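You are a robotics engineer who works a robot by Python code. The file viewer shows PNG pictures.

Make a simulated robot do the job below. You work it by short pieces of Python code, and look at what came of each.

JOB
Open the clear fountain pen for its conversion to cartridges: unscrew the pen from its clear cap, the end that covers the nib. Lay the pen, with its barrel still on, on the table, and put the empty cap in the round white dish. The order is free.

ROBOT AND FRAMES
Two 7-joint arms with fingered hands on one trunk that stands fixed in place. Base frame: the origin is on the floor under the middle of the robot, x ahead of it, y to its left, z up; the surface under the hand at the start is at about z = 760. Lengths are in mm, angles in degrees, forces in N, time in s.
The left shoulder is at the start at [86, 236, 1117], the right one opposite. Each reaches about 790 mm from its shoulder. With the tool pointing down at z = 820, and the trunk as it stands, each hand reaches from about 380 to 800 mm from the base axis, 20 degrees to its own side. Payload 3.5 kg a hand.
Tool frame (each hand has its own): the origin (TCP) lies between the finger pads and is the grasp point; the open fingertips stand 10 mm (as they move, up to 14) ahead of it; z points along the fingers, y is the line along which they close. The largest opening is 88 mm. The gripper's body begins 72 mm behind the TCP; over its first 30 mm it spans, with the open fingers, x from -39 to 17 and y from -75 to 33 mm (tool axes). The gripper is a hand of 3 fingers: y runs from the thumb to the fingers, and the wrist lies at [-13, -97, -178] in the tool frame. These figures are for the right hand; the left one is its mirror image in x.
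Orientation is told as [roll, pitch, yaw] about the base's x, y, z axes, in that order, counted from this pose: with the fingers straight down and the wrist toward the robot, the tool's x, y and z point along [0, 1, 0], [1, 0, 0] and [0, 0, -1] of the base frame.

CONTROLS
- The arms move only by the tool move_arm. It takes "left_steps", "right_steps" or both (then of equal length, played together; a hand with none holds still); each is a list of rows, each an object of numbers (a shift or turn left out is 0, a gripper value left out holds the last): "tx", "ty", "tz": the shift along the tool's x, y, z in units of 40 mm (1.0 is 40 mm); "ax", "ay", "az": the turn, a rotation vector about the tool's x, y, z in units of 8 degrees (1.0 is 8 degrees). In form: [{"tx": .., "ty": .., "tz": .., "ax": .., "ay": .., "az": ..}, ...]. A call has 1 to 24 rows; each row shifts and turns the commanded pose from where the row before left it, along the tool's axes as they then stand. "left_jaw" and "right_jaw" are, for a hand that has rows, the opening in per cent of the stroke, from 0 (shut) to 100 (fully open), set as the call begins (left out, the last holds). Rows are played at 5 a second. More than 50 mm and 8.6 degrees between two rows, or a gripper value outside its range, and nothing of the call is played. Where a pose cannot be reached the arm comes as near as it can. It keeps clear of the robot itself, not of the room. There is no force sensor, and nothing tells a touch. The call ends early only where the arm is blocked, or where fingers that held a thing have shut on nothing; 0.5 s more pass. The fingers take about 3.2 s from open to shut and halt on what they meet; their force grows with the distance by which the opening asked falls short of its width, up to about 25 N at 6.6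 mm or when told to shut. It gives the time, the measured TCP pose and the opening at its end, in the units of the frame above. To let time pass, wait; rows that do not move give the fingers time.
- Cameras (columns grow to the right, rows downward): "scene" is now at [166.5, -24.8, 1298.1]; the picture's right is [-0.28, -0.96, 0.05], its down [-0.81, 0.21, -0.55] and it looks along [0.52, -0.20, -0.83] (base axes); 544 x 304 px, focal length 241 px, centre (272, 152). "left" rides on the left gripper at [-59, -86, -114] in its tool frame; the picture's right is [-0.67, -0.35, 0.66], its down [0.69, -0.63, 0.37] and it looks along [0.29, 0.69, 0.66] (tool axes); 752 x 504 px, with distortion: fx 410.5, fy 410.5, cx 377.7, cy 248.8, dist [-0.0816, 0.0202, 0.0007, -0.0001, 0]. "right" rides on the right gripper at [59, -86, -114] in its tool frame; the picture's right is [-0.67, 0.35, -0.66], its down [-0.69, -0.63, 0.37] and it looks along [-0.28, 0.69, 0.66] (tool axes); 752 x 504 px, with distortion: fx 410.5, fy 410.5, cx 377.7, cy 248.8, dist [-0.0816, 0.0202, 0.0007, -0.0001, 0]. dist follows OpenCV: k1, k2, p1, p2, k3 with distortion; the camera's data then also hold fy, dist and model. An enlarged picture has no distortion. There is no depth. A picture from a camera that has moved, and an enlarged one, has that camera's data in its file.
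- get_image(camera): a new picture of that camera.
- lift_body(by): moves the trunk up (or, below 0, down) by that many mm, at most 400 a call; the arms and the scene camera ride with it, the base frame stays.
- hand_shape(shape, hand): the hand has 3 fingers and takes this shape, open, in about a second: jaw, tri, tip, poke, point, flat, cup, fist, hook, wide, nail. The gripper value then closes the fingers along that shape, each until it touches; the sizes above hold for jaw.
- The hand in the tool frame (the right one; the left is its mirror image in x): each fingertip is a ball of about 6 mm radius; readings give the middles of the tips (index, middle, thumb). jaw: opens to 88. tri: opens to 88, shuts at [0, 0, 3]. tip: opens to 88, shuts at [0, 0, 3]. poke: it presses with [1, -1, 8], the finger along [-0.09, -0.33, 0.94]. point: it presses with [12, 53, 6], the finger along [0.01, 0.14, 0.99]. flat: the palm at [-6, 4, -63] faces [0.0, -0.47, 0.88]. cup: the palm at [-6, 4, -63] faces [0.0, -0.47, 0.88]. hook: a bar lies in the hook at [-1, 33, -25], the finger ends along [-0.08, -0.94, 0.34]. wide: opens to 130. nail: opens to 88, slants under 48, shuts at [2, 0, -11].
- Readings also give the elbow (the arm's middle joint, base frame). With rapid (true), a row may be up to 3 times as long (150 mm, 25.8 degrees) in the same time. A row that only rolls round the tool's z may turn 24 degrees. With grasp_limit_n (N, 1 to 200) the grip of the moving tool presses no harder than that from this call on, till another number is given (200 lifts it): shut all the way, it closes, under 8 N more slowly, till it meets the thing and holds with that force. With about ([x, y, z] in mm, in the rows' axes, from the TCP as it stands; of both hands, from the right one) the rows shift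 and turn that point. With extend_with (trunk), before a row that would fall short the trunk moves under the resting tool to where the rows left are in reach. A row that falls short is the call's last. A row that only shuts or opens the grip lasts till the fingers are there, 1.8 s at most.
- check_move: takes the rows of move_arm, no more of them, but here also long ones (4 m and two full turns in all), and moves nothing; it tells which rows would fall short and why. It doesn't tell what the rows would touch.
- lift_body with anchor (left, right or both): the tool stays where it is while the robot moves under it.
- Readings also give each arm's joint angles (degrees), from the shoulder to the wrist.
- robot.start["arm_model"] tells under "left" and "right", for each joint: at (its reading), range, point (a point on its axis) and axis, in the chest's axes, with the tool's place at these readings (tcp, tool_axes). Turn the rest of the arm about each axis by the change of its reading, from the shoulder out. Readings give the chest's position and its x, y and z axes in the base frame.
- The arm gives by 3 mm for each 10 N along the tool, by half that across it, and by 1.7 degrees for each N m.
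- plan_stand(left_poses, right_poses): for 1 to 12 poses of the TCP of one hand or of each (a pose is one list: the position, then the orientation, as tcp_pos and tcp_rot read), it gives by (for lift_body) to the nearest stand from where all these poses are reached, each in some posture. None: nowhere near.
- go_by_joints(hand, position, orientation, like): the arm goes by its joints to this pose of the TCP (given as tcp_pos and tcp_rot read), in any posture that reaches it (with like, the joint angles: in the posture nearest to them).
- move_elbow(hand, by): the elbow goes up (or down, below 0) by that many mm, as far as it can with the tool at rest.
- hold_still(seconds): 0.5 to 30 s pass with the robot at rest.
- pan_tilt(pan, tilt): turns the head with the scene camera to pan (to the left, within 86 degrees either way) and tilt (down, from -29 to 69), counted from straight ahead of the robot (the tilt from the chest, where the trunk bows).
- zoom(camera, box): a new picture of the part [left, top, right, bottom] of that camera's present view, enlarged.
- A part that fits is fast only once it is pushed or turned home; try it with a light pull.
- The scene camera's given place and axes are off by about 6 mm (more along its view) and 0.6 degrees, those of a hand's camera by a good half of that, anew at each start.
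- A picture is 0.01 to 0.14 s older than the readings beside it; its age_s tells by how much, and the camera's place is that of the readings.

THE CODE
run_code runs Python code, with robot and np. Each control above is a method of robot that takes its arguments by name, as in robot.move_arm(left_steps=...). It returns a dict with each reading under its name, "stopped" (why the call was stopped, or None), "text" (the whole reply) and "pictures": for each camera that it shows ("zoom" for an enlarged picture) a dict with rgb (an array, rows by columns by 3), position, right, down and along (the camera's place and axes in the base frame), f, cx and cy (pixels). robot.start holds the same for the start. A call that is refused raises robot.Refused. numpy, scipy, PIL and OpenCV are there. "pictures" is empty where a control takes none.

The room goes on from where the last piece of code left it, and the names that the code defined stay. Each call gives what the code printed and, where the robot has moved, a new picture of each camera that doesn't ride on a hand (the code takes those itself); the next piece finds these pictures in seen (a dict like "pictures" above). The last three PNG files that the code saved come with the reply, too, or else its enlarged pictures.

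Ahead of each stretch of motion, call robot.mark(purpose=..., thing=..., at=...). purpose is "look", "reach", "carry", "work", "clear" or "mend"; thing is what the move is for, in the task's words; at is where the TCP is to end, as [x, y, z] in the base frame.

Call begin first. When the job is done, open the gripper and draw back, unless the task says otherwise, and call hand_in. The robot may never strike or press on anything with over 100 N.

Request:
begin()

```text
The code runs in /workdir/runs/start0.
t: 0.0
left_tcp_pos: [536.2, 162.8, 968.3]
left_tcp_rot: [0.0, 0.2, 0.0]
left_opening: 87.6
left_shape: jaw
left_fingertips: [[-5.5, 49.1, 1.6], [8.9, 49.7, 3.3], [-0.3, -49.7, 0.7]]
left_joint angles: [74.6, 60.1, -48.8, 116.8, 88.7, -107.8, 101.6]
left_elbow: [316.8, 429.6, 1089.1]
right_tcp_pos: [472.5, -301.9, 1030.3]
right_tcp_rot: [0.1, 0.2, -0.1]
right_opening: 87.4
right_shape: jaw
right_fingertips: [[4.5, 49.4, 2.1], [-9.0, 49.9, 3.4], [0.0, -49.7, 0.8]]
right_joint angles: [59.1, 93.6, -29.3, 126.9, -130.2, 90.4, -152.6]
right_elbow: [177.1, -521.0, 1158.2]
trunk travel left (down, up): [-191.0, 263.0]
chest position: [28.8, -0.7, 1112.2]
chest axes: [[0.9826, -0.0001, -0.1857], [0.0002, 1.0, 0.0005], [0.1857, -0.0006, 0.9826]]
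head pan, tilt: [-16.6, 46.3]
at 0 s; pictures: scene
```

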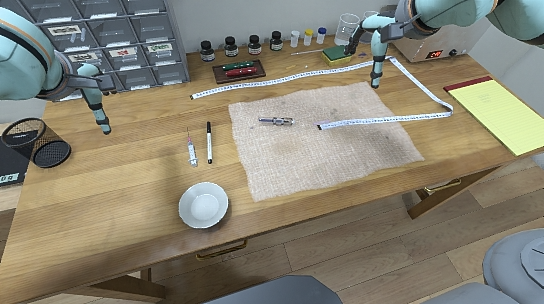

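```python
print(robot.start.keys())
print(robot.start['arm_model'])
from PIL import Image
import cv2
p=robot.start['pictures']['scene']
print({k:v for k,v in p.items() if k!='rgb'})
z=robot.zoom(camera='scene',box=[245,100,309,140])
print(z['text'])
print({k:v for k,v in z['pictures']['zoom'].items() if k!='rgb'}, z['pictures']['zoom']['rgb'].shape)
Image.fromarray(z['pictures']['zoom']['rgb']).save('a.png')
z2=robot.zoom(camera='scene',box=[160,70,400,240])
Image.fromarray(z2['pictures']['zoom']['rgb']).save('b.png')
z3=robot.zoom(camera='scene',box=[0,0,544,304])
Image.fromarray(z3['pictures']['zoom']['rgb']).save('c.png')
```

```text
dict_keys(['stopped', 'text', 't', 'left_tcp_pos', 'left_tcp_rot', 'left_opening', 'left_shape', 'left_fingertips', 'left_joint angles', 'left_elbow', 'right_tcp_pos', 'right_tcp_rot', 'right_opening', 'right_shape', 'right_fingertips', 'right_joint angles', 'right_elbow', 'trunk travel left (down, up)', 'chest position', 'chest axes', 'head pan, tilt', 'pictures', 'arm_model'])
{'left': {'at': [74.59, 60.05, -48.8, 116.85, 88.67, -107.8, 101.62], 'range': [[-66.0, 170.0], [-23.0, 147.0], [-147.0, 147.0], [2.0, 144.0], [-164.0, 164.0], [-164.0, 164.0], [-172.0, 172.0]], 'point': [[36.1, 173.6, 0.6], [55.3, 236.7, 14.6], [119.1, 300.6, 16.1], [287.4, 430.2, 28.8], [339.6, 355.4, 58.5], [393.3, 176.3, 111.9], [434.0, 176.3, 75.0]], 'axis': [[0.0009, -0.9555, -0.295], [0.2627, -0.2844, 0.922], [-0.7066, -0.7074, -0.0169], [0.2351, -0.2122, -0.9485], [-0.2763, 0.921, -0.2745], [-0.9402, 0.1736, -0.2931], [-0.7412, 0.0005, 0.6713]], 'slides': [False, False, False, False, False, False, False], 'tcp': [521.9, 163.5, -44.6], 'tool_axes': [[-0.0005, 1.0, -0.0013], [0.9822, 0.0007, 0.1879], [0.1879, -0.0011, -0.9822]]}, 'right': {'at': [59.11, 93.57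, -29.31, 126.86, -130.16, 90.42, -152.61], 'range': [[-66.0, 170.0], [-23.0, 147.0], [-147.0, 147.0], [2.0, 144.0], [-164.0, 164.0], [-164.0, 164.0], [-172.0, 172.0]], 'point': [[36.1, -172.4, 0.8], [53.2, -237.0, 10.1], [71.4, -324.1, 25.8], [138.5, -519.8, 75.2], [209.4, -465.7, 110.5], [318.8, -313.0, 160.3], [359.6, -313.0, 123.4]], 'axis': [[-0.0011, -0.9552, 0.296], [-0.5106, -0.254, -0.8214], [0.2014, -0.9641, 0.1729], [-0.4789, 0.0571, 0.876], [0.5628, 0.7858, 0.2565], [0.1031, 0.7687, -0.6312], [0.7409, -0.0002, -0.6716]], 'slides': [False, False, False, False, False, False, False], 'tcp': [447.4, -300.3, 3.8], 'tool_axes': [[0.0, 1.0, -0.0002], [0.9823, 0.0, 0.1876], [0.1876, -0.0002, -0.9823]]}}
{'position': array([ 166.5,  -24.8, 1298.1]), 'right': array([-0.2809, -0.9583,  0.0525]), 'down': array([-0.8092,  0.207 , -0.5499]), 'along': array([ 0.5161, -0.197 , -0.8336]), 'f': 241.2, 'cx': 272.0, 'cy': 152.0, 'age_s': 0.041}
7.60 times; it has an f, cx and cy of its own
{'position': array([ 166.5,  -24.8, 1298.1]), 'right': array([-0.2809, -0.9583,  0.0525]), 'down': array([-0.8092,  0.207 , -0.5499]), 'along': array([ 0.5161, -0.197 , -0.8336]), 'f': 1832.9, 'cx': 234.0, 'cy': 395.2, 'age_s': 0.041} (304, 544, 3)
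at 0 s; pictures: a.png, b.png, c.png
```

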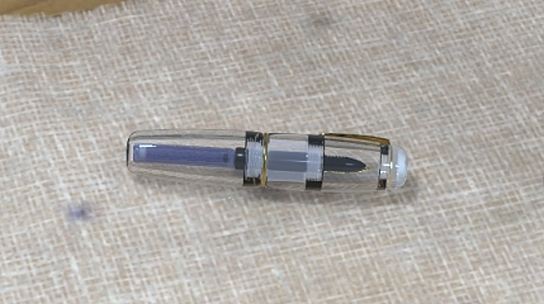

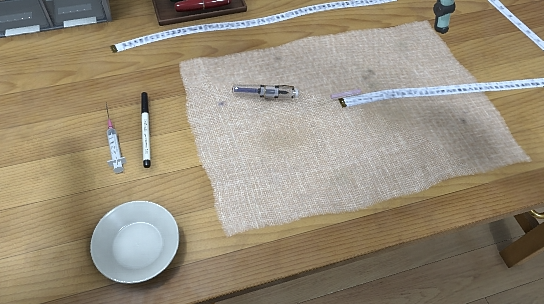

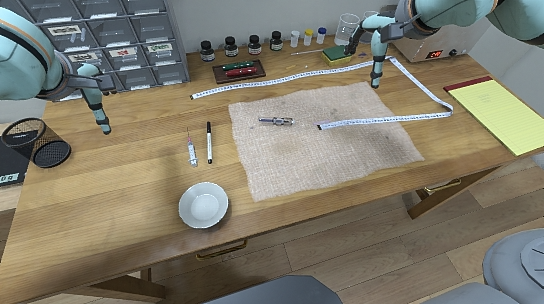

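```python
def ray(p,u,v):
    if 'dist' in p and p.get('dist') is not None:
        K=np.array([[p['f'],0,p['cx']],[0,p.get('fy',p['f']),p['cy']],[0,0,1]])
        x,y=cv2.undistortPoints(np.array([[[u,v]]],float),K,np.array(p['dist'],float))[0,0]
    else:
        x=(u-p['cx'])/p['f'];y=(v-p['cy'])/p['f']
    d=np.array(p['along'])+x*np.array(p['right'])+y*np.array(p['down'])
    return np.array(p['position'],float),d/np.linalg.norm(d)
def onz(p,u,v,z):
    o,d=ray(p,u,v); return o+d*(z-o[2])/d[2]
def proj(p,P):
    d=np.array(P,float)-p['position']
    c=np.array([d@p['right'],d@p['down'],d@p['along']])
    if 'dist' in p and p.get('dist') is not None:
        K=np.array([[p['f'],0,p['cx']],[0,p.get('fy',p['f']),p['cy']],[0,0,1]])
        return cv2.projectPoints(c[None],np.zeros(3),np.zeros(3),K,np.array(p['dist'],float))[0].ravel()
    return np.array([p['cx']+p['f']*c[0]/c[2],p['cy']+p['f']*c[1]/c[2]])
def tri(rays):
    A=np.zeros((3,3));b=np.zeros(3)
    for o,d in rays:
        M=np.eye(3)-np.outer(d,d);A+=M;b+=M@o
    P=np.linalg.solve(A,b)
    return P,[np.linalg.norm(np.cross(P-o,d)) for o,d in rays]
np.set_printoptions(precision=2,suppress=True)
pz=z['pictures']['zoom']
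for n,uv in dict(end=(127,154),mouth=(263,160),capend=(407,168),t=(290,132),b=(290,190)).items():
    print(n,onz(pz,*uv,769))
pb=z2['pictures']['zoom']
for uv in [(137,245),(90,245),(179,240),(135,201),(130,283)]: print(onz(pb,*uv,762),onz(pb,*uv,785))
l=robot.get_image(camera='left')['pictures']['left'];r=robot.get_image(camera='right')['pictures']['right']
Image.fromarray(l['rgb']).save('a.png');Image.fromarray(r['rgb']).save('b.png')
print({k:v for k,v in l.items() if k!='rgb'})
Image.fromarray(pz['rgb']).resize((1632,912),Image.LANCZOS).save('c.png')
```

```text
end [ 608.85 -141.31  769.  ]
mouth [ 593.76 -190.52  769.  ]
capend [ 576.91 -242.64  769.  ]
t [ 604.74 -204.67  769.  ]
b [ 577.26 -196.11  769.  ]
[392.28  40.39 762.  ] [382.59  37.59 785.  ]
[407.71  97.17 762.  ] [397.36  91.93 785.  ]
[384.96 -12.16 762.  ] [375.59 -12.7  785.  ]
[454.99  34.62 762.  ] [442.62  32.07 785.  ]
[346.43  54.96 762.  ] [338.71  51.53 785.  ]
{'position': array([ 451.8,  103.4, 1083.6]), 'right': array([-0.35, -0.67, -0.66]), 'down': array([-0.63,  0.68, -0.36]), 'along': array([ 0.69,  0.29, -0.66]), 'f': 410.5, 'cx': 377.7, 'cy': 248.8, 'fy': 410.5, 'dist': array([-0.08,  0.02,  0.  , -0.  ,  0.  ]), 'model': 'radial', 'age_s': 0.051}
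at 0 s; pictures: a.png, b.png, c.png
```

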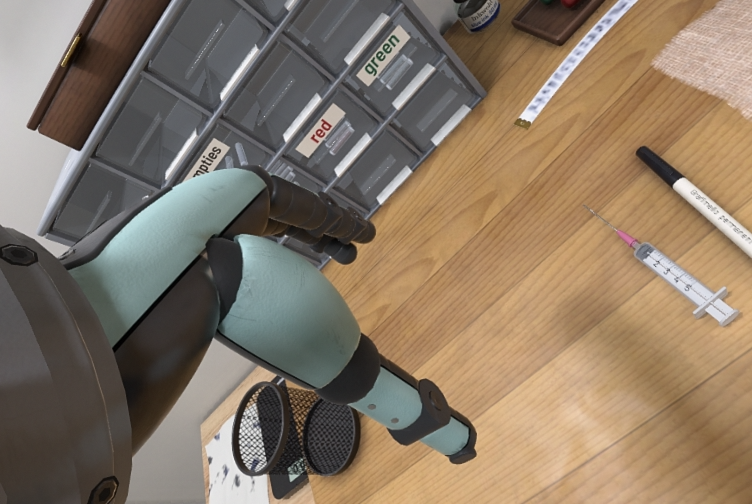

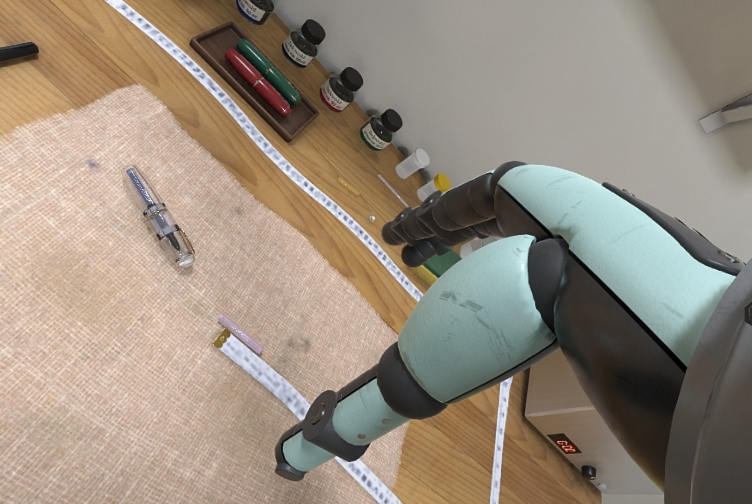

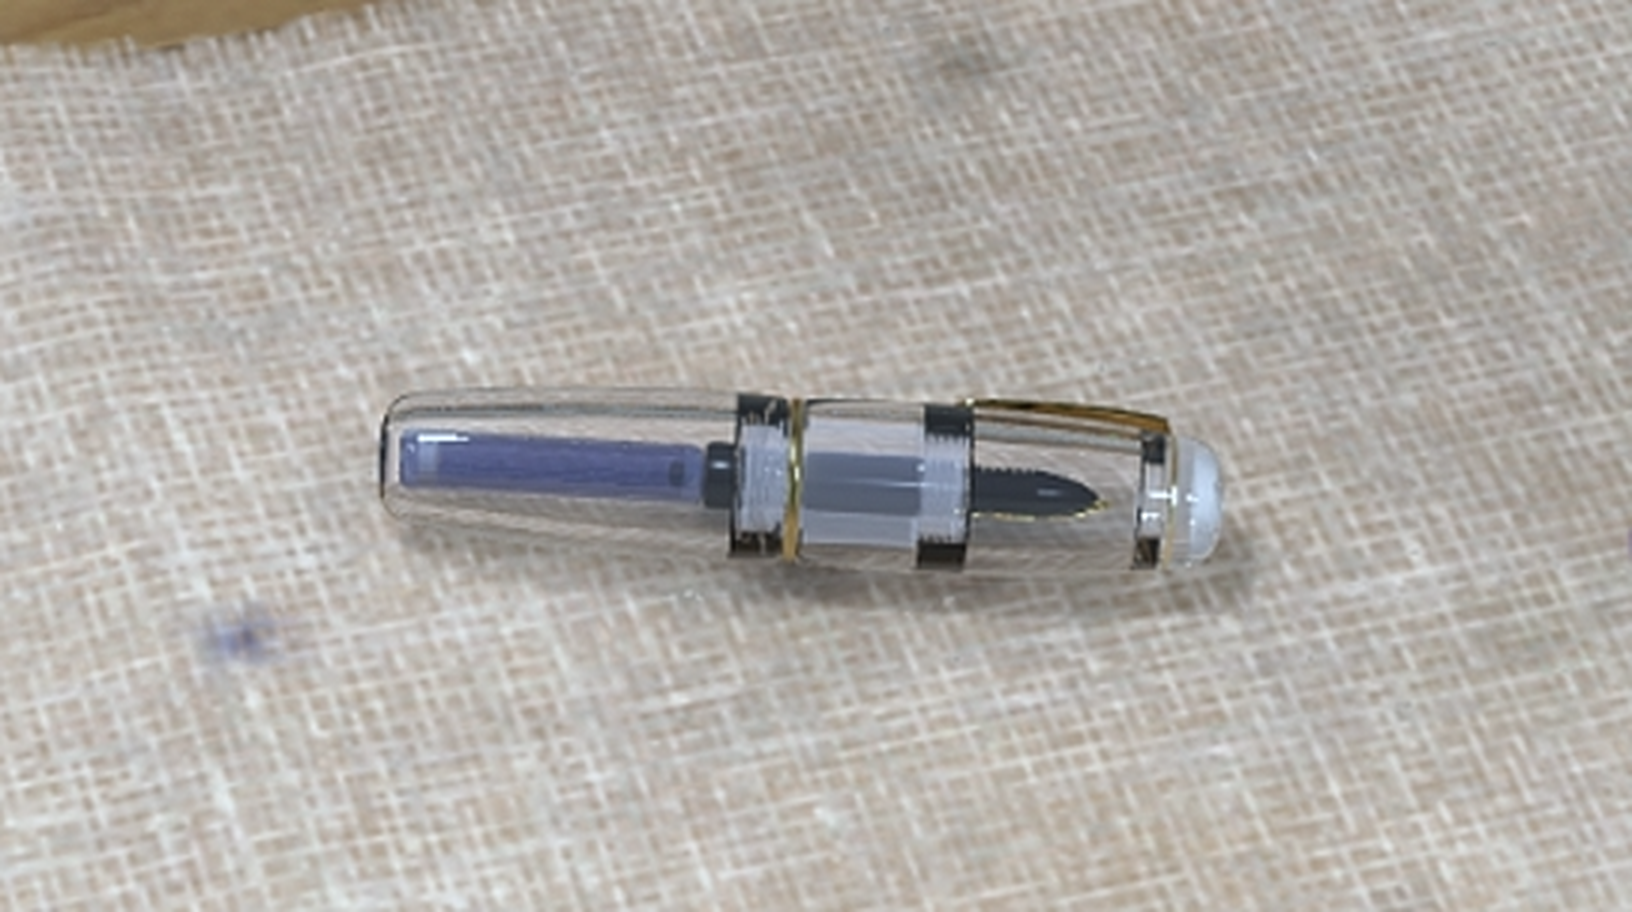

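```python
zr=robot.zoom(camera='right',box=[70,155,250,275])['pictures']['zoom']
Image.fromarray(zr['rgb']).resize((1504,1008),Image.LANCZOS).save('a.png')
print({k:v for k,v in zr.items() if k!='rgb'},zr['rgb'].shape)
zd=robot.zoom(camera='scene',box=[160,175,250,235])['pictures']['zoom']
Image.fromarray(zd['rgb']).resize((1088,608),Image.LANCZOS).save('b.png')
ze=robot.zoom(camera='scene',box=[170,85,300,170])['pictures']['zoom']
Image.fromarray(ze['rgb']).resize((1088,608),Image.LANCZOS).save('c.png')
```

```text
{'position': array([ 386.7, -242.9, 1143.8]), 'right': array([ 0.35, -0.67,  0.65]), 'down': array([-0.63, -0.69, -0.37]), 'along': array([ 0.69, -0.28, -0.66]), 'f': 1593.1, 'cx': 1251.5, 'cy': 390.2, 'age_s': 0.034} (503, 752, 3)
at 0 s; pictures: a.png, b.png, c.png
```

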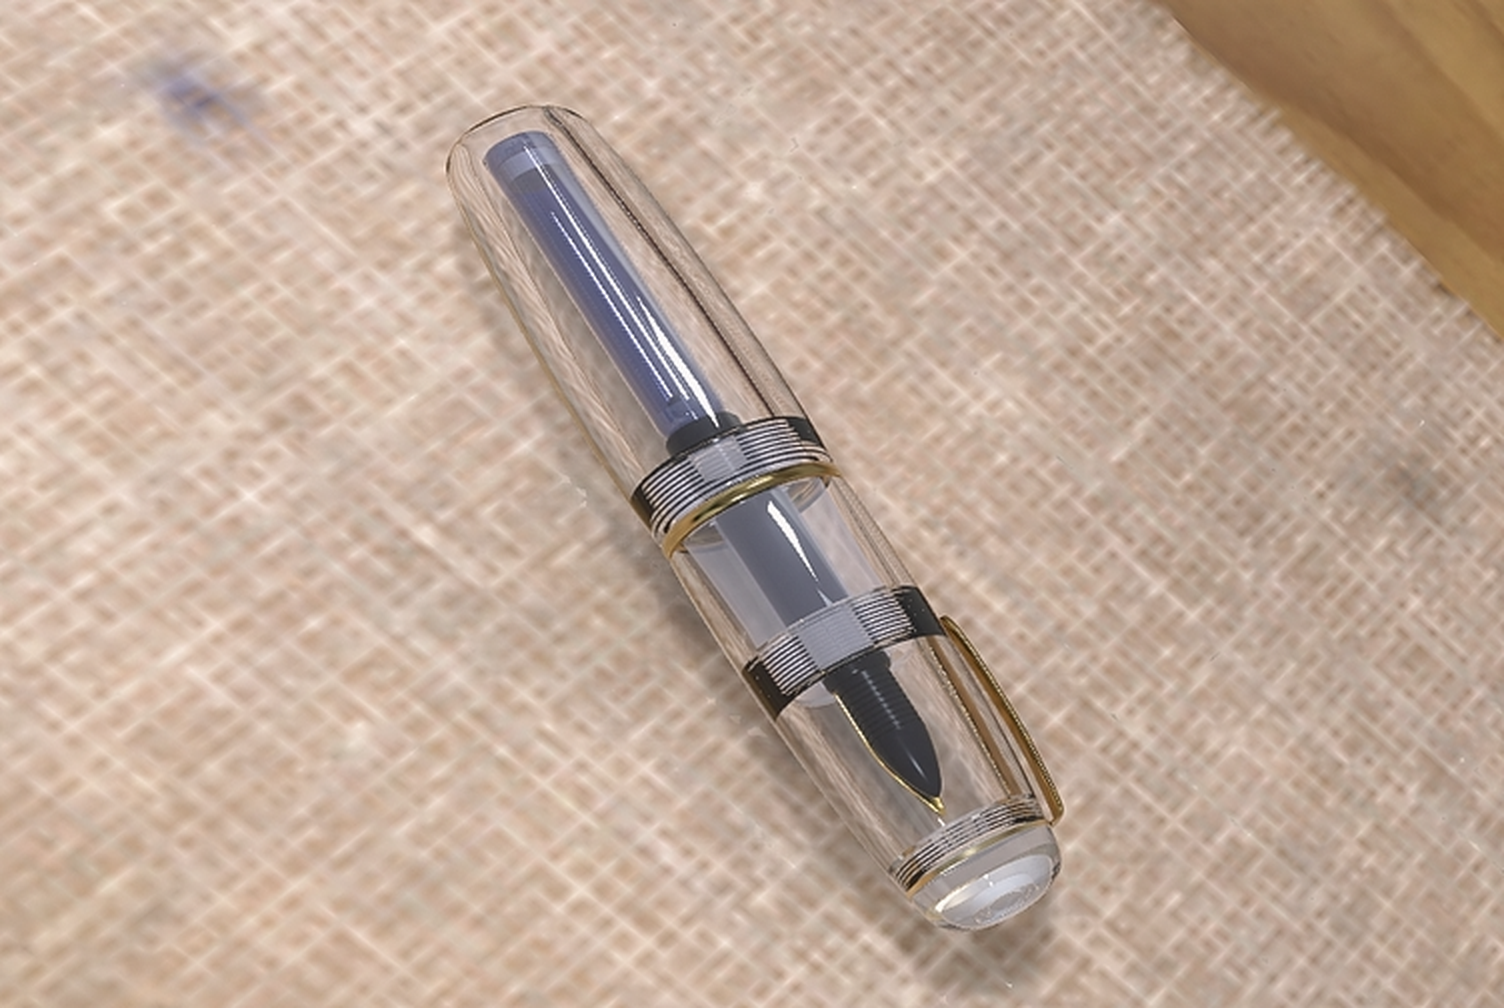

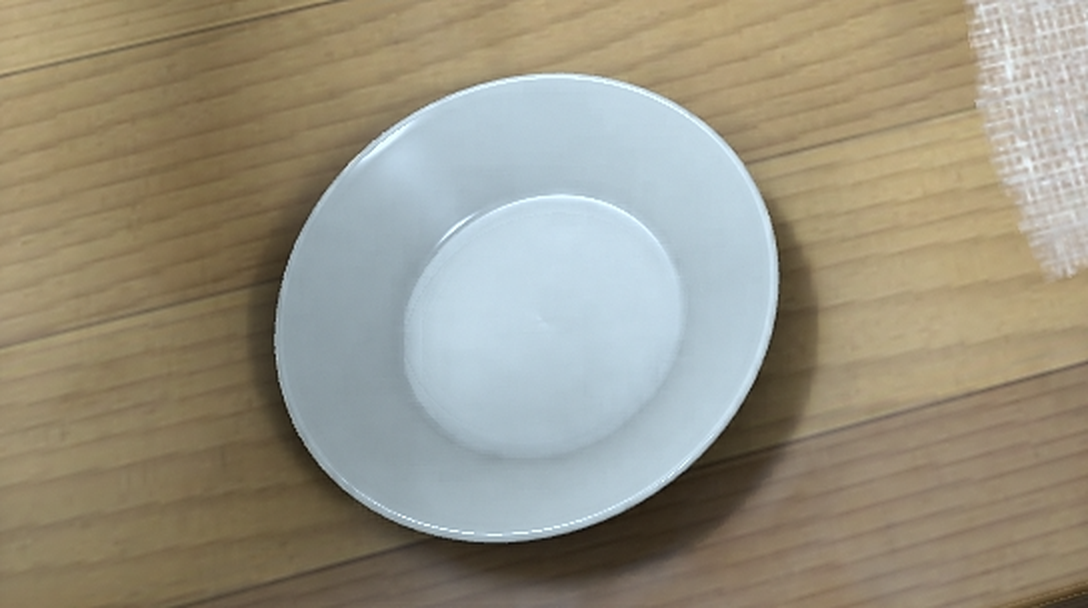

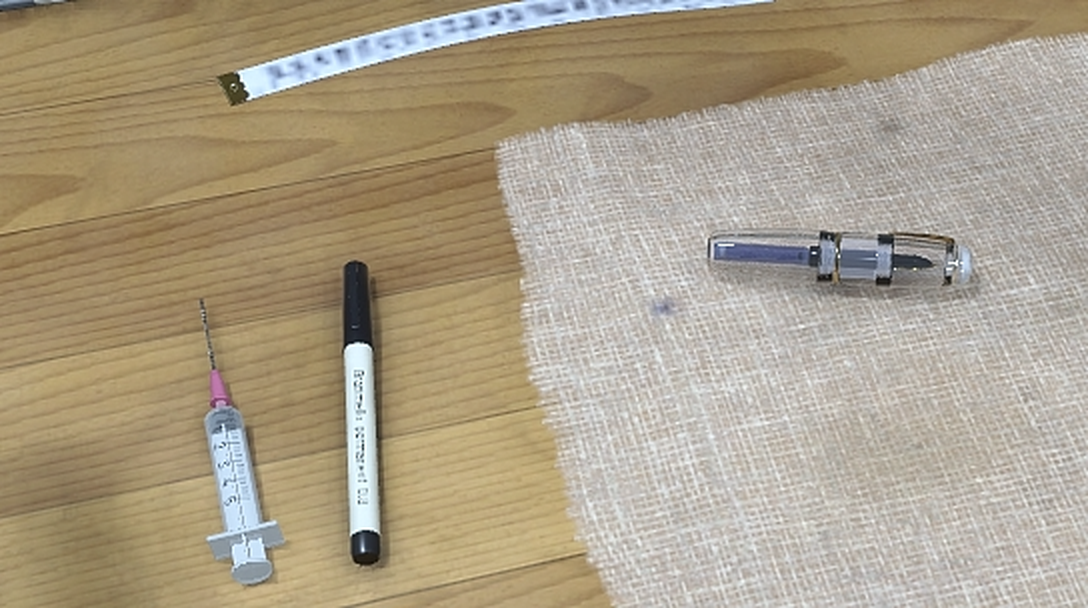

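```python
def s(p,u,v,k): return ray(p,(u+.5)/k-.5,(v+.5)/k-.5)
pairs=dict(ink=((241,637),(190,97)),nib=((1109,505),(942,812)),cartend=((403,457),(514,148)),end=((382,456),(502,125)),mouth=((793,480),(752,512)),capend=((1220,500),(1003,893)),ink2=((965,58),(1418,492)))
for n,(a,b) in pairs.items():
    print(n,tri([s(pz,*a,3),s(zr,*b,2)]))
# left & scene
for n,(a,b) in dict(tape=((233,88),(523,123)),needle=((201,298),(584,206)),markertop=((356,263),(639,149))).items():
    print(n,tri([s(ze,*a,2),ray(l,*b)]))
print(tri([ray(r,38,49),ray(l,639,149)]),tri([ray(r,38,49),s(ze,356,263,2)]))
# widths
def w(p,a,b,k,P):
    o,d1=s(p,*a,k);o,d2=s(p,*b,k);return np.linalg.norm(d1-d2)*np.linalg.norm(P-o)
P=np.array([594,-190,770])
print(w(pz,(795,398),(790,562),3,P),w(pz,(430,394),(425,521),3,P),w(pz,(600,388),(593,545),3,P),w(pz,(950,402),(942,570),3,P),w(pz,(1155,430),(1148,570),3,P))
# dish
rim=[(275,340),(553,73),(779,275),(490,543),(370,145),(700,120),(690,465),(330,478)]
bot=[(404,338),(562,195),(683,300),(520,459),(460,225),(640,417)]
def circ(P):
    P=np.array(P)[:,:2];A=np.c_[2*P,np.ones(len(P))];c=np.linalg.lstsq(A,(P**2).sum(1),rcond=None)[0];return c[:2],np.sqrt(c[2]+c[0]**2+c[1]**2)
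for zz in (763,775,785,795,805):
    print(zz,circ([onz(zd,u/2,v/2,zz) for u,v in rim]),circ([onz(zd,u/2,v/2,zz) for u,v in bot]))
```

```text
ink (array([ 592.12, -118.1 ,  763.2 ]), [np.float64(1.4405397034532184), np.float64(1.4405397034532776)])
nib (array([ 583.12, -229.15,  766.89]), [np.float64(1.0167965850255105), np.float64(1.016796585025634)])
cartend (array([ 608.84, -143.07,  771.89]), [np.float64(1.7041218521102328), np.float64(1.7041218521101518)])
end (array([ 609.67, -140.46,  772.15]), [np.float64(1.9257553152377689), np.float64(1.9257553152377167)])
mouth (array([ 594.46, -190.15,  770.29]), [np.float64(1.4409950099690574), np.float64(1.4409950099688777)])
capend (array([ 577.11, -240.98,  771.94]), [np.float64(1.5043680627294347), np.float64(1.5043680627295293)])
ink2 (array([ 674.55, -240.63,  754.1 ]), [np.float64(1.1684787431831674), np.float64(1.1684787431832)])
tape (array([775.27,  32.29, 746.26]), [np.float64(3.9896547799302935), np.float64(3.989654779930246)])
needle (array([657.09,  57.75, 743.14]), [np.float64(1.1351189321379083), np.float64(1.1351189321377244)])
markertop (array([658.14,  -5.5 , 747.62]), [np.float64(2.163921906151571), np.float64(2.163921906151438)])
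(array([647.91,  -1.27, 763.35]), [np.float64(2.270605431715141), np.float64(2.2706054317151714)]) (array([641.43,  -4.71, 766.  ]), [np.float64(1.6669998910315331), np.float64(1.6669998910316508)])
20.519586620570546 15.867122308982024 19.64459978038113 21.01847809013788 17.485092738763267
763 (array([399.29,  41.37]), np.float64(55.57084210615942)) (array([391.99,  39.06]), np.float64(31.276909152978224))
775 (array([394.07,  39.89]), np.float64(54.32462624879671)) (array([386.93,  37.63]), np.float64(30.575502107871948))
785 (array([389.72,  38.65]), np.float64(53.28611303433221)) (array([382.72,  36.44]), np.float64(29.99099623694812))
795 (array([385.37,  37.42]), np.float64(52.24759981986478)) (array([378.5 ,  35.24]), np.float64(29.406490366030198))
805 (array([381.02,  36.18]), np.float64(51.20908660539507)) (array([374.29,  34.05]), np.float64(28.821984495110655))
at 0 s; pictures: none, as the robot has not moved
```

```python
from scipy.spatial.transform import Rotation as Ro, Slerp
R0=np.array([[0,1,0],[1,0,0],[0,0,-1.]]).T
def rpy2R(r): return Ro.from_euler('xyz',r,degrees=True).as_matrix()@R0
def R2rpy(R): return Ro.from_matrix(R@R0.T).as_euler('xyz',degrees=True)
def rot(a,deg): 
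    a=np.array(a,float);return Ro.from_rotvec(a/np.linalg.norm(a)*np.radians(deg)).as_matrix()
def row(A,B):
    t=A[1].T@(B[0]-A[0])/40; a=np.degrees(Ro.from_matrix(A[1].T@B[1]).as_rotvec())/8
    return dict(zip(['tx','ty','tz','ax','ay','az'],[float(round(x,5)) for x in np.r_[t,a]]))
def rows(poses): return [row(a,b) for a,b in zip(poses[:-1],poses[1:])]
def pose(st,h): return (np.array(st[h+'_tcp_pos'],float),rpy2R(st[h+'_tcp_rot']))
st=robot.start
L0=pose(st,'left');Rr0=pose(st,'right')
u=np.array([609.3-577,-141+241.8,0]);u/=np.linalg.norm(u);yaw=-np.degrees(np.arctan2(u[0],u[1]));print(u,yaw)
G=(np.array([600.5,-171,770]),rpy2R([0,0,yaw]))
Gu=(G[0]+[0,0,60],G[1])
print(robot.check_move(left_steps=rows([L0,Gu,G]))['text'])
print(robot.plan_stand(left_poses=[list(map(float,np.r_[G[0],0,0,yaw]))])['text'])
```

```text
[0.31 0.95 0.  ] -17.767355671332247
every row is in reach
left fingertips at the last pose, as now bent (base frame): [[646.0, -191.0, 771.0], [651.0, -178.0, 770.0], [553.0, -156.0, 771.0]]
by: -100.0
at 0 s; pictures: scene
```

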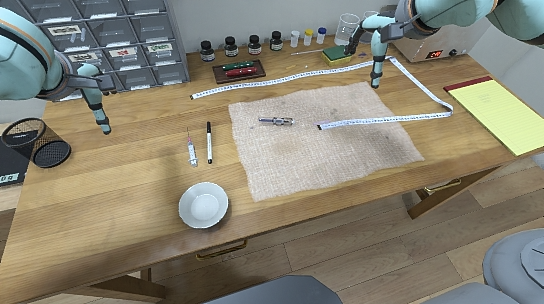

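```python
AM=robot.start['arm_model']
def chest(st): return np.array(st['chest position'],float),np.array(st['chest axes'],float).T
def rod(a,t):
    K=np.array([[0,-a[2],a[1]],[a[2],0,-a[0]],[-a[1],a[0],0]]);return np.eye(3)+np.sin(t)*K+(1-np.cos(t))*K@K
MM={h:dict(at=np.array(AM[h]['at']),rg=np.array(AM[h]['range']),pt=np.array(AM[h]['point']),ax=np.array(AM[h]['axis'])/np.linalg.norm(AM[h]['axis'],axis=1)[:,None],tcp=np.array(AM[h]['tcp']),R=Ro.from_matrix(np.array(AM[h]['tool_axes']).T).as_matrix()) for h in AM}
def fk(h,q,ch):
    m=MM[h];R=ch[1].copy();t=ch[0].copy();P=[];A=[]
    for i in range(7):
        P.append(R@m['pt'][i]+t);A.append(R@m['ax'][i])
        Ri=rod(m['ax'][i],np.radians(q[i]-m['at'][i]));ti=m['pt'][i]-Ri@m['pt'][i]
        t=R@ti+t;R=R@Ri
    return R@m['tcp']+t,R@m['R'],np.array(P),np.array(A)
def ik(h,q,T,ch,n=40):
    q=np.array(q,float);m=MM[h]
    for k in range(n):
        p,R,P,A=fk(h,q,ch)
        e=np.r_[(T[0]-p)/300,Ro.from_matrix(T[1]@R.T).as_rotvec()]
        if np.linalg.norm(e)<1e-4:break
        J=np.r_[np.cross(A,p-P).T/300,A.T]
        x=(q-m['rg'].mean(1))/(np.ptp(m['rg'],axis=1)/2)
        W=np.diag(np.clip(1-x**6,0.02,1))
        dq=W@J.T@np.linalg.solve(J@W@J.T+1e-4*np.eye(6),e)
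        dq*=min(1,0.2/np.abs(dq).max())
        q=np.clip(q+np.degrees(dq),m['rg'][:,0],m['rg'][:,1])
    return q,np.linalg.norm(e),P
ch=chest(st)
for h in('left','right'): 
    f=fk(h,st[h+'_joint angles'],ch);print(f[0],R2rpy(f[1]),f[2][3])
def interp(A,B,n):
    sl=Slerp([0,1],Ro.from_matrix([A[1],B[1]]))
    return [(A[0]+(B[0]-A[0])*k/n,sl(k/n).as_matrix()) for k in range(1,n+1)]
def follow(h,q,Ts,ch,v=False):
    out=[]
    for T in Ts:
        q,e,P=ik(h,q,T,ch);out.append((q,e,P))
        if v:print(T[0].round(),q.round(),round(e,4),P[3].round(),P[5].round())
    return out
o=follow('left',st['left_joint angles'],interp(L0,Gu,6)+interp(Gu,G,3),ch,True)
```

```text
[533.6  163.29 971.63] [-0.01 -0.11  0.1 ] [ 316.51  429.62 1087.51]
[ 469.04 -301.12 1032.79] [-0.03 -0.16  0.  ] [ 178.63 -520.58 1160.21]
[547. 107. 945.] [  76.   50.  -53.  111.   83. -107.  101.] 0.0 [ 344.  385. 1066.] [ 451.  125. 1123.]
[558.  52. 922.] [  77.   40.  -56.  103.   77. -105.  100.] 0.0 [ 362.  338. 1049.] [ 463.   74. 1100.]
[568.  -4. 899.] [  79.   30.  -58.   94.   72. -101.   96.] 0.0 [ 373.  289. 1035.] [ 475.   23. 1077.]
[579. -60. 876.] [ 81.  20. -60.  81.  66. -95.  90.] 0.0 [ 375.  236. 1027.] [ 487.  -27. 1054.]
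[ 590. -115.  853.] [ 83.   9. -62.  65.  61. -85.  83.] 0.0 [ 369.  178. 1027.] [ 499.  -78. 1031.]
[ 600. -171.  830.] [ 88.  -4. -63.  41.  59. -71.  70.] 0.0 [ 348.  104. 1038.] [ 512. -129. 1008.]
[ 600. -171.  810.] [ 87.  -6. -64.  37.  58. -67.  69.] 0.0 [ 342.   98. 1031.] [ 512. -129.  988.]
[ 600. -171.  790.] [ 87.  -8. -66.  32.  56. -63.  67.] 0.0001 [ 335.   90. 1025.] [ 512. -129.  968.]
[ 600. -171.  770.] [ 86. -11. -67.  25.  56. -58.  64.] 0.0 [ 325.   76. 1020.] [ 512. -129.  948.]
at 0 s; pictures: none, as the robot has not moved
```

```python
def endon(yaw,tilt,phi):
    # tool z toward the left (+y), turned by yaw about base z, dipping by tilt
    return rot([0,0,1],yaw)@rot([1,0,0],90-tilt)@R0@rot([0,0,1],phi)
print(endon(-18,0,0))
import time
t0=time.time()
for pos in ([500,-80,950],[540,-80,1000],[520,-20,980]):
  for yw in (-18,-35,-50):
    for tl in (0,20):
        T0=(np.array(pos,float),endon(yw,tl,0))
        q0=follow('right',st['right_joint angles'],interp(Rr0,T0,10),ch)[-1][0]
        res=[]
        for sg in(1,-1):
            q=q0;last=0;zmin=1e9
            for ph in range(10,260,10):
                q2,e,P=ik('right',q,(T0[0],endon(yw,tl,sg*ph)),ch)
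                if e>2e-3 or np.abs(q2-q).max()>35:break
                q=q2;last=sg*ph;zmin=min(zmin,P[3:,2].min())
            res.append((last,round(zmin)))
        print(pos,yw,tl,q0.round(),res)
print(time.time()-t0)
```

```text
[[ 0.    0.95  0.31]
 [ 0.   -0.31  0.95]
 [ 1.    0.   -0.  ]]
[500, -80, 950] -18 0 [  15.   26.  -17.  123. -159.   30.  -97.] [(250, 830), (-180, 839)]
[500, -80, 950] -18 20 [  22.   27.  -15.  129. -164.   63. -111.] [(0, 1000000000), (-190, 840)]
[500, -80, 950] -35 0 [   3.  -23.   -1.  127. -164.   48. -148.] [(0, 1000000000), (-160, 804)]
[500, -80, 950] -35 20 [ 156.  -23. -147.  138. -164.   85.  107.] [(0, 1000000000), (0, 1000000000)]
[500, -80, 950] -50 0 [ 145.  -23. -147.  129. -164.  102.   91.] [(0, 1000000000), (0, 1000000000)]
[500, -80, 950] -50 20 [ 158.  -23. -147.  134. -164.   75.   93.] [(0, 1000000000), (0, 1000000000)]
[540, -80, 1000] -18 0 [  26.   27.  -14.  120. -159.   38.  -96.] [(250, 851), (-190, 855)]
[540, -80, 1000] -18 20 [  37.   42.  -21.  125. -164.   61.  -93.] [(0, 1000000000), (-200, 904)]
[540, -80, 1000] -35 0 [  18.  -23.    5.  126. -164.   58. -143.] [(0, 1000000000), (0, 1000000000)]
[540, -80, 1000] -35 20 [ 163.  -23. -147.  137. -164.   75.  111.] [(0, 1000000000), (0, 1000000000)]
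[540, -80, 1000] -50 0 [ 154.  -23. -147.  129. -164.   88.   99.] [(0, 1000000000), (0, 1000000000)]
[540, -80, 1000] -50 20 [ 152.    9. -147.  130. -164.   78.   60.] [(0, 1000000000), (0, 1000000000)]
[520, -20, 980] -18 0 [  20.    1.  -11.  120. -164.   48. -122.] [(0, 1000000000), (-180, 818)]
[520, -20, 980] -18 20 [  46.   47.  -40.  127. -164.   60.  -70.] [(0, 1000000000), (0, 1000000000)]
[520, -20, 980] -35 0 [ 154.  -23. -147.  125. -164.   94.  102.] [(0, 1000000000), (0, 1000000000)]
[520, -20, 980] -35 20 [ 163.  -23. -147.  130. -164.   72.  101.] [(0, 1000000000), (0, 1000000000)]
[520, -20, 980] -50 0 [ 150.  -18. -147.  121. -164.   96.   79.] [(0, 1000000000), (0, 1000000000)]
[520, -20, 980] -50 20 [ 153.   -0. -147.  125. -164.   78.   59.] [(250, 894), (0, 1000000000)]
1.240891933441162
at 0 s; pictures: none, as the robot has not moved
```

```python
def approach(pos,yw,tl,ph,n=12,back=60,start=None):
    S=start or Rr0
    E=endon(yw,tl,ph); pe=np.array(pos,float)-back*E[:,2]
    # swing + twist
    z0=S[1][:,2];z1=E[:,2];ax=np.cross(z0,z1);ang=np.degrees(np.arccos(z0@z1))
    Rs=rot(ax,ang)@S[1]
    D=endon(yw,tl,0).T@Rs;ph0=np.degrees(np.arctan2(D[1,0],D[0,0]))
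    out=[(S[0]+(pe-S[0])*k/n,rot(ax,ang*k/n)@S[1]@rot([0,0,1],(ph-ph0)*k/n)) for k in range(1,n+1)]
    return out+[(np.array(pos,float),E)],ph0
for pos,yw,tl in(([500,-130,940],-40,10),([520,-130,940],-18,0),([520,-130,940],-30,20)):
    A,ph0=approach(pos,yw,tl,270)
    S=[(np.array(pos,float),endon(yw,tl,ph)) for ph in range(240,-91,-30)]
    print(pos,yw,tl,ph0)
    o=follow('right',st['right_joint angles'],A+S,ch,True)
    c=robot.check_move(right_steps=rows([Rr0]+A+S));print(c['text'],c.keys())
```

```text
[500, -130, 940] -40 10 -39.71718682427368
[ 472. -291. 1024.] [  65.   88.  -36.  131. -149.  109. -128.] 0.0 [ 208. -511. 1148.] [ 366. -276. 1196.]
[ 471. -281. 1017.] [  75.   82.  -46.  130. -159.  128. -109.] 0.0001 [ 240. -495. 1150.] [ 375. -245. 1192.]
[ 470. -270. 1010.] [  80.   77.  -50.  126. -160.  141.  -91.] 0.0 [ 264. -479. 1149.] [ 396. -228. 1195.]
[ 469. -260. 1004.] [  76.   72.  -44.  119. -159.  151.  -76.] 0.0 [ 279. -469. 1127.] [ 423. -231. 1199.]
[ 468. -249.  997.] [  67.   67.  -32.  113. -157.  158.  -61.] 0.0 [ 284. -463. 1088.] [ 447. -253. 1199.]
[ 467. -239.  990.] [  57.   58.  -16.  108. -154.  161.  -45.] 0.0 [ 281. -452. 1033.] [ 463. -291. 1186.]
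[ 466. -228.  984.] [  48.   46.    1.  106. -154.  162.  -28.] 0.0 [ 271. -425.  967.] [ 466. -333. 1157.]
[ 466. -217.  977.] [  41.   31.   16.  106. -156.  162.  -13.] 0.0 [ 257. -374.  905.] [ 457. -370. 1111.]
[ 465. -207.  970.] [  38.   14.   32.  107. -159.  161.    1.] 0.0 [ 242. -302.  862.] [ 438. -391. 1052.]
[ 464. -196.  964.] [  39.   -4.   47.  110. -162.  159.   15.] 0.0 [ 229. -218.  847.] [ 410. -391.  988.]
[ 463. -186.  957.] [  43.  -20.   64.  113. -163.  155.   29.] 0.0 [ 222. -139.  862.] [ 379. -369.  930.]
[ 462. -175.  950.] [  25.  -23.   48.  115. -123.  108.   73.] 0.0001 [ 147. -133.  833.] [ 348. -331.  886.]
[ 500. -130.  940.] [  25.  -23.   39.  108. -121.   96.   71.] 0.0 [ 148. -129.  835.] [ 386. -285.  875.]
[ 500. -130.  940.] [  32.  -16.   41.  102. -130.  118.   39.] 0.0 [ 187. -162.  837.] [ 424. -313.  895.]
[ 500. -130.  940.] [  32.   -2.   30.   99. -130.  124.   16.] 0.0 [ 203. -225.  833.] [ 452. -327.  934.]
[ 500. -130.  940.] [  33.   10.   19.  102. -132.  124.   -3.] 0.0001 [ 216. -283.  843.] [ 463. -325.  983.]
[ 500. -130.  940.] [  34.   21.    9.  108. -137.  121.  -17.] 0.0 [ 223. -330.  859.] [ 453. -306. 1029.]
[ 500. -130.  940.] [  34.   30.   -0.  117. -145.  114.  -27.] 0.0 [ 224. -369.  878.] [ 426. -276. 1060.]
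[ 500. -130.  940.] [  34.   39.  -11.  127. -155.  103.  -32.] 0.0 [ 220. -406.  900.] [ 388. -243. 1066.]
[ 500. -130.  940.] [  57.   71.  -55.  135. -164.   69.    1.] 0.0084 [ 250. -484. 1060.] [ 350. -216. 1047.]
[ 500. -130.  940.] [ 154.  -23. -147.  143. -164.   79.  139.] 0.6189 [ 215.   23. 1237.] [ 218. -112.  983.]
[ 500. -130.  940.] [ 146.  -23. -147.  138. -164.   97.  110.] 0.6899 [ 240.   17. 1212.] [ 216. -102.  952.]
[ 500. -130.  940.] [ 137.  -23. -147.  133. -164.  118.   78.] 0.8182 [ 263.    9. 1180.] [209. -90. 916.]
[ 500. -130.  940.] [ 129.  -23. -147.  127. -164.  135.   50.] 1.0498 [ 278.    2. 1154.] [204. -76. 887.]
[ 500. -130.  940.] [ 125.  -23. -147.  123. -164.  147.   24.] 1.3496 [ 284.   -3. 1137.] [202. -65. 869.]
Traceback (most recent call last):
  File "code8", line 16, in <module>
    c=robot.check_move(right_steps=rows([Rr0]+A+S));print(c['text'],c.keys())
Refused: the rows must be a list of 1 to 24 entries
at 0 s; pictures: none, as the robot has not moved
```

```python
t0=time.time()
for pos in ([500,-80,950],[540,-80,1000]):
  for yw,tl in ((0,0),(-18,0),(-35,0),(-18,-20),(-40,-20),(0,25)):
    for hi in (70,250):
        A,ph0=approach(pos,yw,tl,hi,n=6)
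        S=[(np.array(pos,float),endon(yw,tl,ph)) for ph in range(hi-30,hi-361,-30)]
        try:
            c=robot.check_move(right_steps=rows([Rr0]+A+S));print(pos,yw,tl,hi,c['text'].split('\nright fingertips')[0][:330])
        except robot.Refused as e: print(e)
print(c.keys(),time.time()-t0)
```

```text
[500, -80, 950] 0 0 70 right hand would fall short: row 17, 18, 19 (row 17: joint 5, 7 at its end (1 is at the shoulder); short by 2.0 mm and 30.0 degrees; another posture of the arm reaches the last pose; with extend_with the robot looks for a place from which the rows are in reach)
[500, -80, 950] 0 0 250 every row is in reach
[500, -80, 950] -18 0 70 right hand would fall short: row 16, 17, 18, 19 (row 16: joint 5, 7 at its end (1 is at the shoulder); short by 2.0 mm and 18.0 degrees; another posture of the arm reaches the last pose; with extend_with the robot looks for a place from which the rows are in reach)
[500, -80, 950] -18 0 250 every row is in reach
[500, -80, 950] -35 0 70 right hand would fall short: row 8, 9, 10, 11, 12, 13 (row 8: joint 5 at its end (1 is at the shoulder); short by 0.0 mm and 27.0 degrees; another posture of the arm reaches the last pose; with extend_with the robot looks for a place from which the rows are in reach)
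[500, -80, 950] -35 0 250 every row is in reach
[500, -80, 950] -18 -20 70 right hand would fall short: row 16, 17, 18, 19 (row 16: joint 5, 7 at its end (1 is at the shoulder); short by 2.0 mm and 19.0 degrees; another posture of the arm reaches the last pose; with extend_with the robot looks for a place from which the rows are in reach)
[500, -80, 950] -18 -20 250 every row is in reach
[500, -80, 950] -40 -20 70 right hand would fall short: row 3, 4, 5, 6, 7, 8, 9, 10, 11, 12, 15, 16, 17, 18, 19 (row 3: joint 4, 5 at its end (1 is at the shoulder); short by 22.0 mm and 16.0 degrees; another posture of the arm reaches the last pose; with extend_with the robot looks for a place from which the rows are in reach)
[500, -80, 950] -40 -20 250 every row is in reach
[500, -80, 950] 0 25 70 right hand would fall short: row 17, 18, 19 (row 17: joint 5, 7 at its end (1 is at the shoulder); short by 1.0 mm and 27.0 degrees; another posture of the arm reaches the last pose; with extend_with the robot looks for a place from which the rows are in reach)
[500, -80, 950] 0 25 250 every row is in reach
[540, -80, 1000] 0 0 70 right hand would fall short: row 17, 18, 19 (row 17: joint 5, 7 at its end (1 is at the shoulder); short by 1.0 mm and 21.0 degrees; another posture of the arm reaches the last pose; with extend_with the robot looks for a place from which the rows are in reach)
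[540, -80, 1000] 0 0 250 every row is in reach
[540, -80, 1000] -18 0 70 right hand would fall short: row 16, 17, 18, 19 (row 16: joint 5, 7 at its end (1 is at the shoulder); short by 1.0 mm and 8.0 degrees; another posture of the arm reaches the last pose; with extend_with the robot looks for a place from which the rows are in reach)
[540, -80, 1000] -18 0 250 every row is in reach
[540, -80, 1000] -35 0 70 right hand would fall short: row 8, 9, 10, 11, 12, 13, 14 (row 8: joint 5 at its end (1 is at the shoulder); short by 0.0 mm and 17.0 degrees; another posture of the arm reaches the last pose; with extend_with the robot looks for a place from which the rows are in reach)
[540, -80, 1000] -35 0 250 every row is in reach
[540, -80, 1000] -18 -20 70 right hand would fall short: row 16, 17, 18, 19 (row 16: joint 5, 7 at its end (1 is at the shoulder); short by 1.0 mm and 13.0 degrees; another posture of the arm reaches the last pose; with extend_with the robot looks for a place from which the rows are in reach)
[540, -80, 1000] -18 -20 250 every row is in reach
[540, -80, 1000] -40 -20 70 right hand would fall short: row 4, 5, 6, 7, 8, 9, 10, 11, 12, 13, 14 (row 4: joint 4, 5 at its end (1 is at the shoulder); short by 21.0 mm and 17.0 degrees; another posture of the arm reaches the last pose; with extend_with the robot looks for a place from which the rows are in reach)
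[540, -80, 1000] -40 -20 250 every row is in reach
[540, -80, 1000] 0 25 70 right hand would fall short: row 17, 18, 19 (row 17: joint 5, 7 at its end (1 is at the shoulder); short by 2.0 mm and 17.0 degrees; another posture of the arm reaches the last pose; with extend_with the robot looks for a place from which the rows are in reach)
[540, -80, 1000] 0 25 250 every row is in reach
dict_keys(['stopped', 'text', 'every row is in reach', 'right fingertips at the last pose, as now bent (base frame)', 'pictures']) 31.317713499069214
at 0 s; pictures: scene
```

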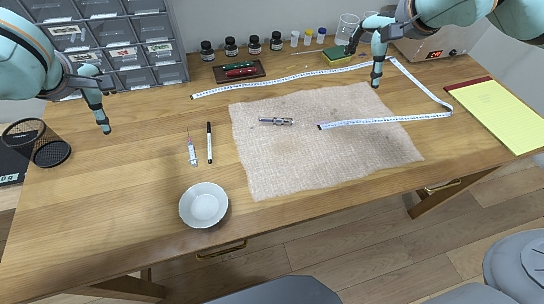

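```python
print(onz(p,272,229,760),onz(p,60,291,760),onz(p,500,166,760))
for pos,yw,tl in(([510,-80,970],-18,0),([510,-80,970],0,0),([510,-80,970],12,0),([540,-120,970],0,0),([510,-80,970],0,15)):
    A,ph0=approach(pos,yw,tl,245,n=24)
    S=[(np.array(pos,float),endon(yw,tl,ph)) for ph in range(235,-116,-10)]
    o=follow('right',st['right_joint angles'],A+S,ch)
    Q=np.array([x[0] for x in o[24:]])
    print(pos,yw,tl,'err',max(x[1] for x in o).round(4),'travel',np.abs(np.diff(Q,axis=0)).sum(0).round(),'maxstep',np.abs(np.diff(Q,axis=0)).max(0).round())
    for k in range(0,37,4):print('  ',245-10*k,Q[k].round(),o[24+k][2][3].round(),o[24+k][2][5].round())
```

```text
[303.95 -94.61 760.  ] [299.9  319.01 760.  ] [ 300.78 -744.24  760.  ]
[510, -80, 970] -18 0 err 0.0001 travel [ 59.  65.  92. 100.  50. 233. 144.] maxstep [ 3.  4.  6.  4.  4. 13. 10.]
   245 [  51.  -19.   54.   82. -149.  148.   22.] [ 252. -130.  885.] [ 505. -265.  888.]
   205 [  48.   -2.   30.   77. -144.  152.  -15.] [ 272. -208.  878.] [ 544. -278.  941.]
   165 [  47.   10.   15.   84. -145.  148.  -43.] [ 281. -261.  885.] [ 541. -277. 1007.]
   125 [  44.   15.    7.  100. -151.  137.  -60.] [ 272. -291.  882.] [ 498. -263. 1057.]
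   85 [  37.   18.    1.  116. -157.  117.  -73.] [ 242. -312.  864.] [ 435. -243. 1065.]
   45 [  27.   20.   -6.  126. -162.   85.  -85.] [ 190. -328.  842.] [ 381. -225. 1029.]
   5 [  17.   20.  -11.  125. -157.   44. -105.] [ 138. -331.  825.] [ 362. -219.  966.]
   -35 [  21.   35.  -25.  112. -147.   -8. -111.] [ 157. -394.  860.] [ 386. -227.  904.]
   -75 [  31.   40.  -34.   96. -152.  -48. -113.] [ 206. -407.  891.] [ 443. -245.  873.]
   -115 [  43.   42.  -38.   82. -157.  -76. -122.] [ 255. -401.  924.] [ 505. -265.  888.]
[510, -80, 970] 0 0 err 3.0807 travel [106. 107. 130. 204.  95. 223. 396.] maxstep [ 18.  14.  12.  40.  25.  22. 204.]
   245 [  52.   -5.   38.   63. -137.  152.   20.] [ 283. -192.  890.] [ 562. -258.  888.]
   205 [  56.   15.    4.   54. -125.  158.  -30.] [ 317. -271.  923.] [ 603. -258.  941.]
   165 [  58.   23.   -7.   64. -129.  154.  -61.] [ 324. -306.  943.] [ 600. -258. 1007.]
   125 [  53.   25.   -4.   83. -138.  141.  -77.] [ 307. -321.  927.] [ 555. -258. 1057.]
   85 [  44.   23.    0.  102. -145.  123.  -92.] [ 271. -326.  892.] [ 489. -258. 1065.]
   45 [  32.   16.    3.  115. -147.   98. -113.] [ 216. -308.  848.] [ 432. -258. 1030.]
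   5 [  23.    7.    6.  114. -132.   71. -150.] [ 165. -270.  820.] [ 412. -258.  966.]
   -35 [  20.    5.    6.  100.  -96.   59. -172.] [ 150. -299.  820.] [ 428. -260.  881.]
   -75 [  43.   -2.   24.   53.  -96.  106. -172.] [ 253. -229.  862.] [ 533. -233.  798.]
   -115 [ 46.  12.   5.  62. -88. 122.  32.] [ 275. -269.  881.] [ 562. -258.  888.]
[510, -80, 970] 12 0 err 2.8962 travel [182. 176. 200. 210. 276. 286. 330.] maxstep [ 16.  21.  20.  30.  72.  26. 208.]
   245 [ 114.  -13. -147.   22. -111.  164. -172.] [ 330.  -52. 1114.] [ 547.  123. 1046.]
   205 [ 112.    5. -147.   23. -107.  164. -172.] [ 372. -130. 1135.] [ 633.  -21. 1086.]
   165 [ 107.   21. -147.   29.  -93.  164. -172.] [ 390. -220. 1137.] [ 665. -183. 1063.]
   125 [ 120.   40. -147.   71.   -5.  101. -125.] [ 366. -294. 1228.] [ 591. -245. 1057.]
   85 [ 127.   51. -147.   93.   15.   60. -149.] [ 336. -338. 1266.] [ 526. -258. 1065.]
   45 [ 100.   71. -109.  107.   13.   24. -172.] [ 298. -444. 1179.] [ 471. -270. 1030.]
   5 [  42.   58.  -41.  106.  -42.   22. -172.] [ 234. -462.  977.] [ 451. -274.  966.]
   -35 [  28.    6.    9.   89.  -94.   76. -172.] [ 192. -296.  834.] [ 474. -270.  881.]
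   -75 [  54.    7.   10.   38.  -90.  117. -172.] [ 308. -238.  911.] [ 585. -227.  836.]
   -115 [ 55.  16.  -7.  46. -88. 139.  17.] [ 315. -275.  922.] [ 598. -243.  888.]
[540, -120, 970] 0 0 err 2.8705 travel [128. 114. 189. 231. 127. 242. 383.] maxstep [ 20.  15.  15.  41.  27.  23. 115.]
   245 [  55.   10.   23.   47. -116.  145.   18.] [ 309. -257.  912.] [ 592. -298.  888.]
   205 [  67.   29.  -30.   33. -102.  164.  -53.] [ 351. -311.  991.] [ 633. -298.  941.]
   165 [  65.   31.  -19.   48. -126.  160.  -79.] [ 345. -328.  990.] [ 630. -298. 1007.]
   125 [  57.   29.   -3.   72. -142.  148.  -90.] [ 320. -335.  952.] [ 585. -298. 1057.]
   85 [  47.   24.    5.   93. -148.  129. -103.] [ 283. -331.  905.] [ 519. -298. 1065.]
   45 [  36.   15.   12.  106. -149.  105. -124.] [ 233. -302.  856.] [ 462. -298. 1030.]
   5 [  29.    5.   16.  106. -132.   81. -161.] [ 193. -260.  829.] [ 442. -298.  966.]
   -35 [  26.    7.   13.   91.  -95.   67. -172.] [ 178. -301.  829.] [ 461. -298.  879.]
   -75 [  53.   10.   18.   39.  -90.  112. -172.] [ 306. -257.  909.] [ 583. -281.  835.]
   -115 [ 53.  19.   2.  47. -87. 131.  21.] [ 307. -293.  917.] [ 592. -298.  888.]
[510, -80, 970] 0 15 err 2.7865 travel [109. 125. 139. 193. 120. 232. 410.] maxstep [ 17.  25.  20.  38.  36.  35. 215.]
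   245 [  53.   -4.   38.   70. -153.  158.   22.] [ 290. -193.  896.] [ 562. -273.  936.]
   205 [  57.   15.    7.   61. -139.  161.  -22.] [ 322. -271.  930.] [ 603. -259.  988.]
   165 [  61.   25.  -10.   67. -140.  159.  -56.] [ 336. -308.  962.] [ 600. -242. 1052.]
   125 [  59.   28.  -10.   85. -150.  150.  -77.] [ 326. -325.  955.] [ 555. -229. 1100.]
   85 [  51.   28.   -7.  104. -156.  133.  -91.] [ 298. -339.  925.] [ 489. -227. 1108.]
   45 [  39.   24.   -3.  117. -157.  107. -110.] [ 248. -336.  877.] [ 432. -236. 1074.]
   5 [  28.   13.    3.  118. -146.   81. -147.] [ 191. -297.  834.] [ 412. -253. 1012.]
   -35 [  23.   26.   -5.  107.  -97.   46. -172.] [ 177. -394.  868.] [ 431. -279.  939.]
   -75 [  38.    5.   15.   70.  -96.   95. -172.] [ 235. -275.  853.] [ 523. -274.  853.]
   -115 [ 46.  20.  -2.  70. -86. 112.  43.] [ 280. -306.  893.] [ 562. -273.  936.]
at 0 s; pictures: none, as the robot has not moved
```

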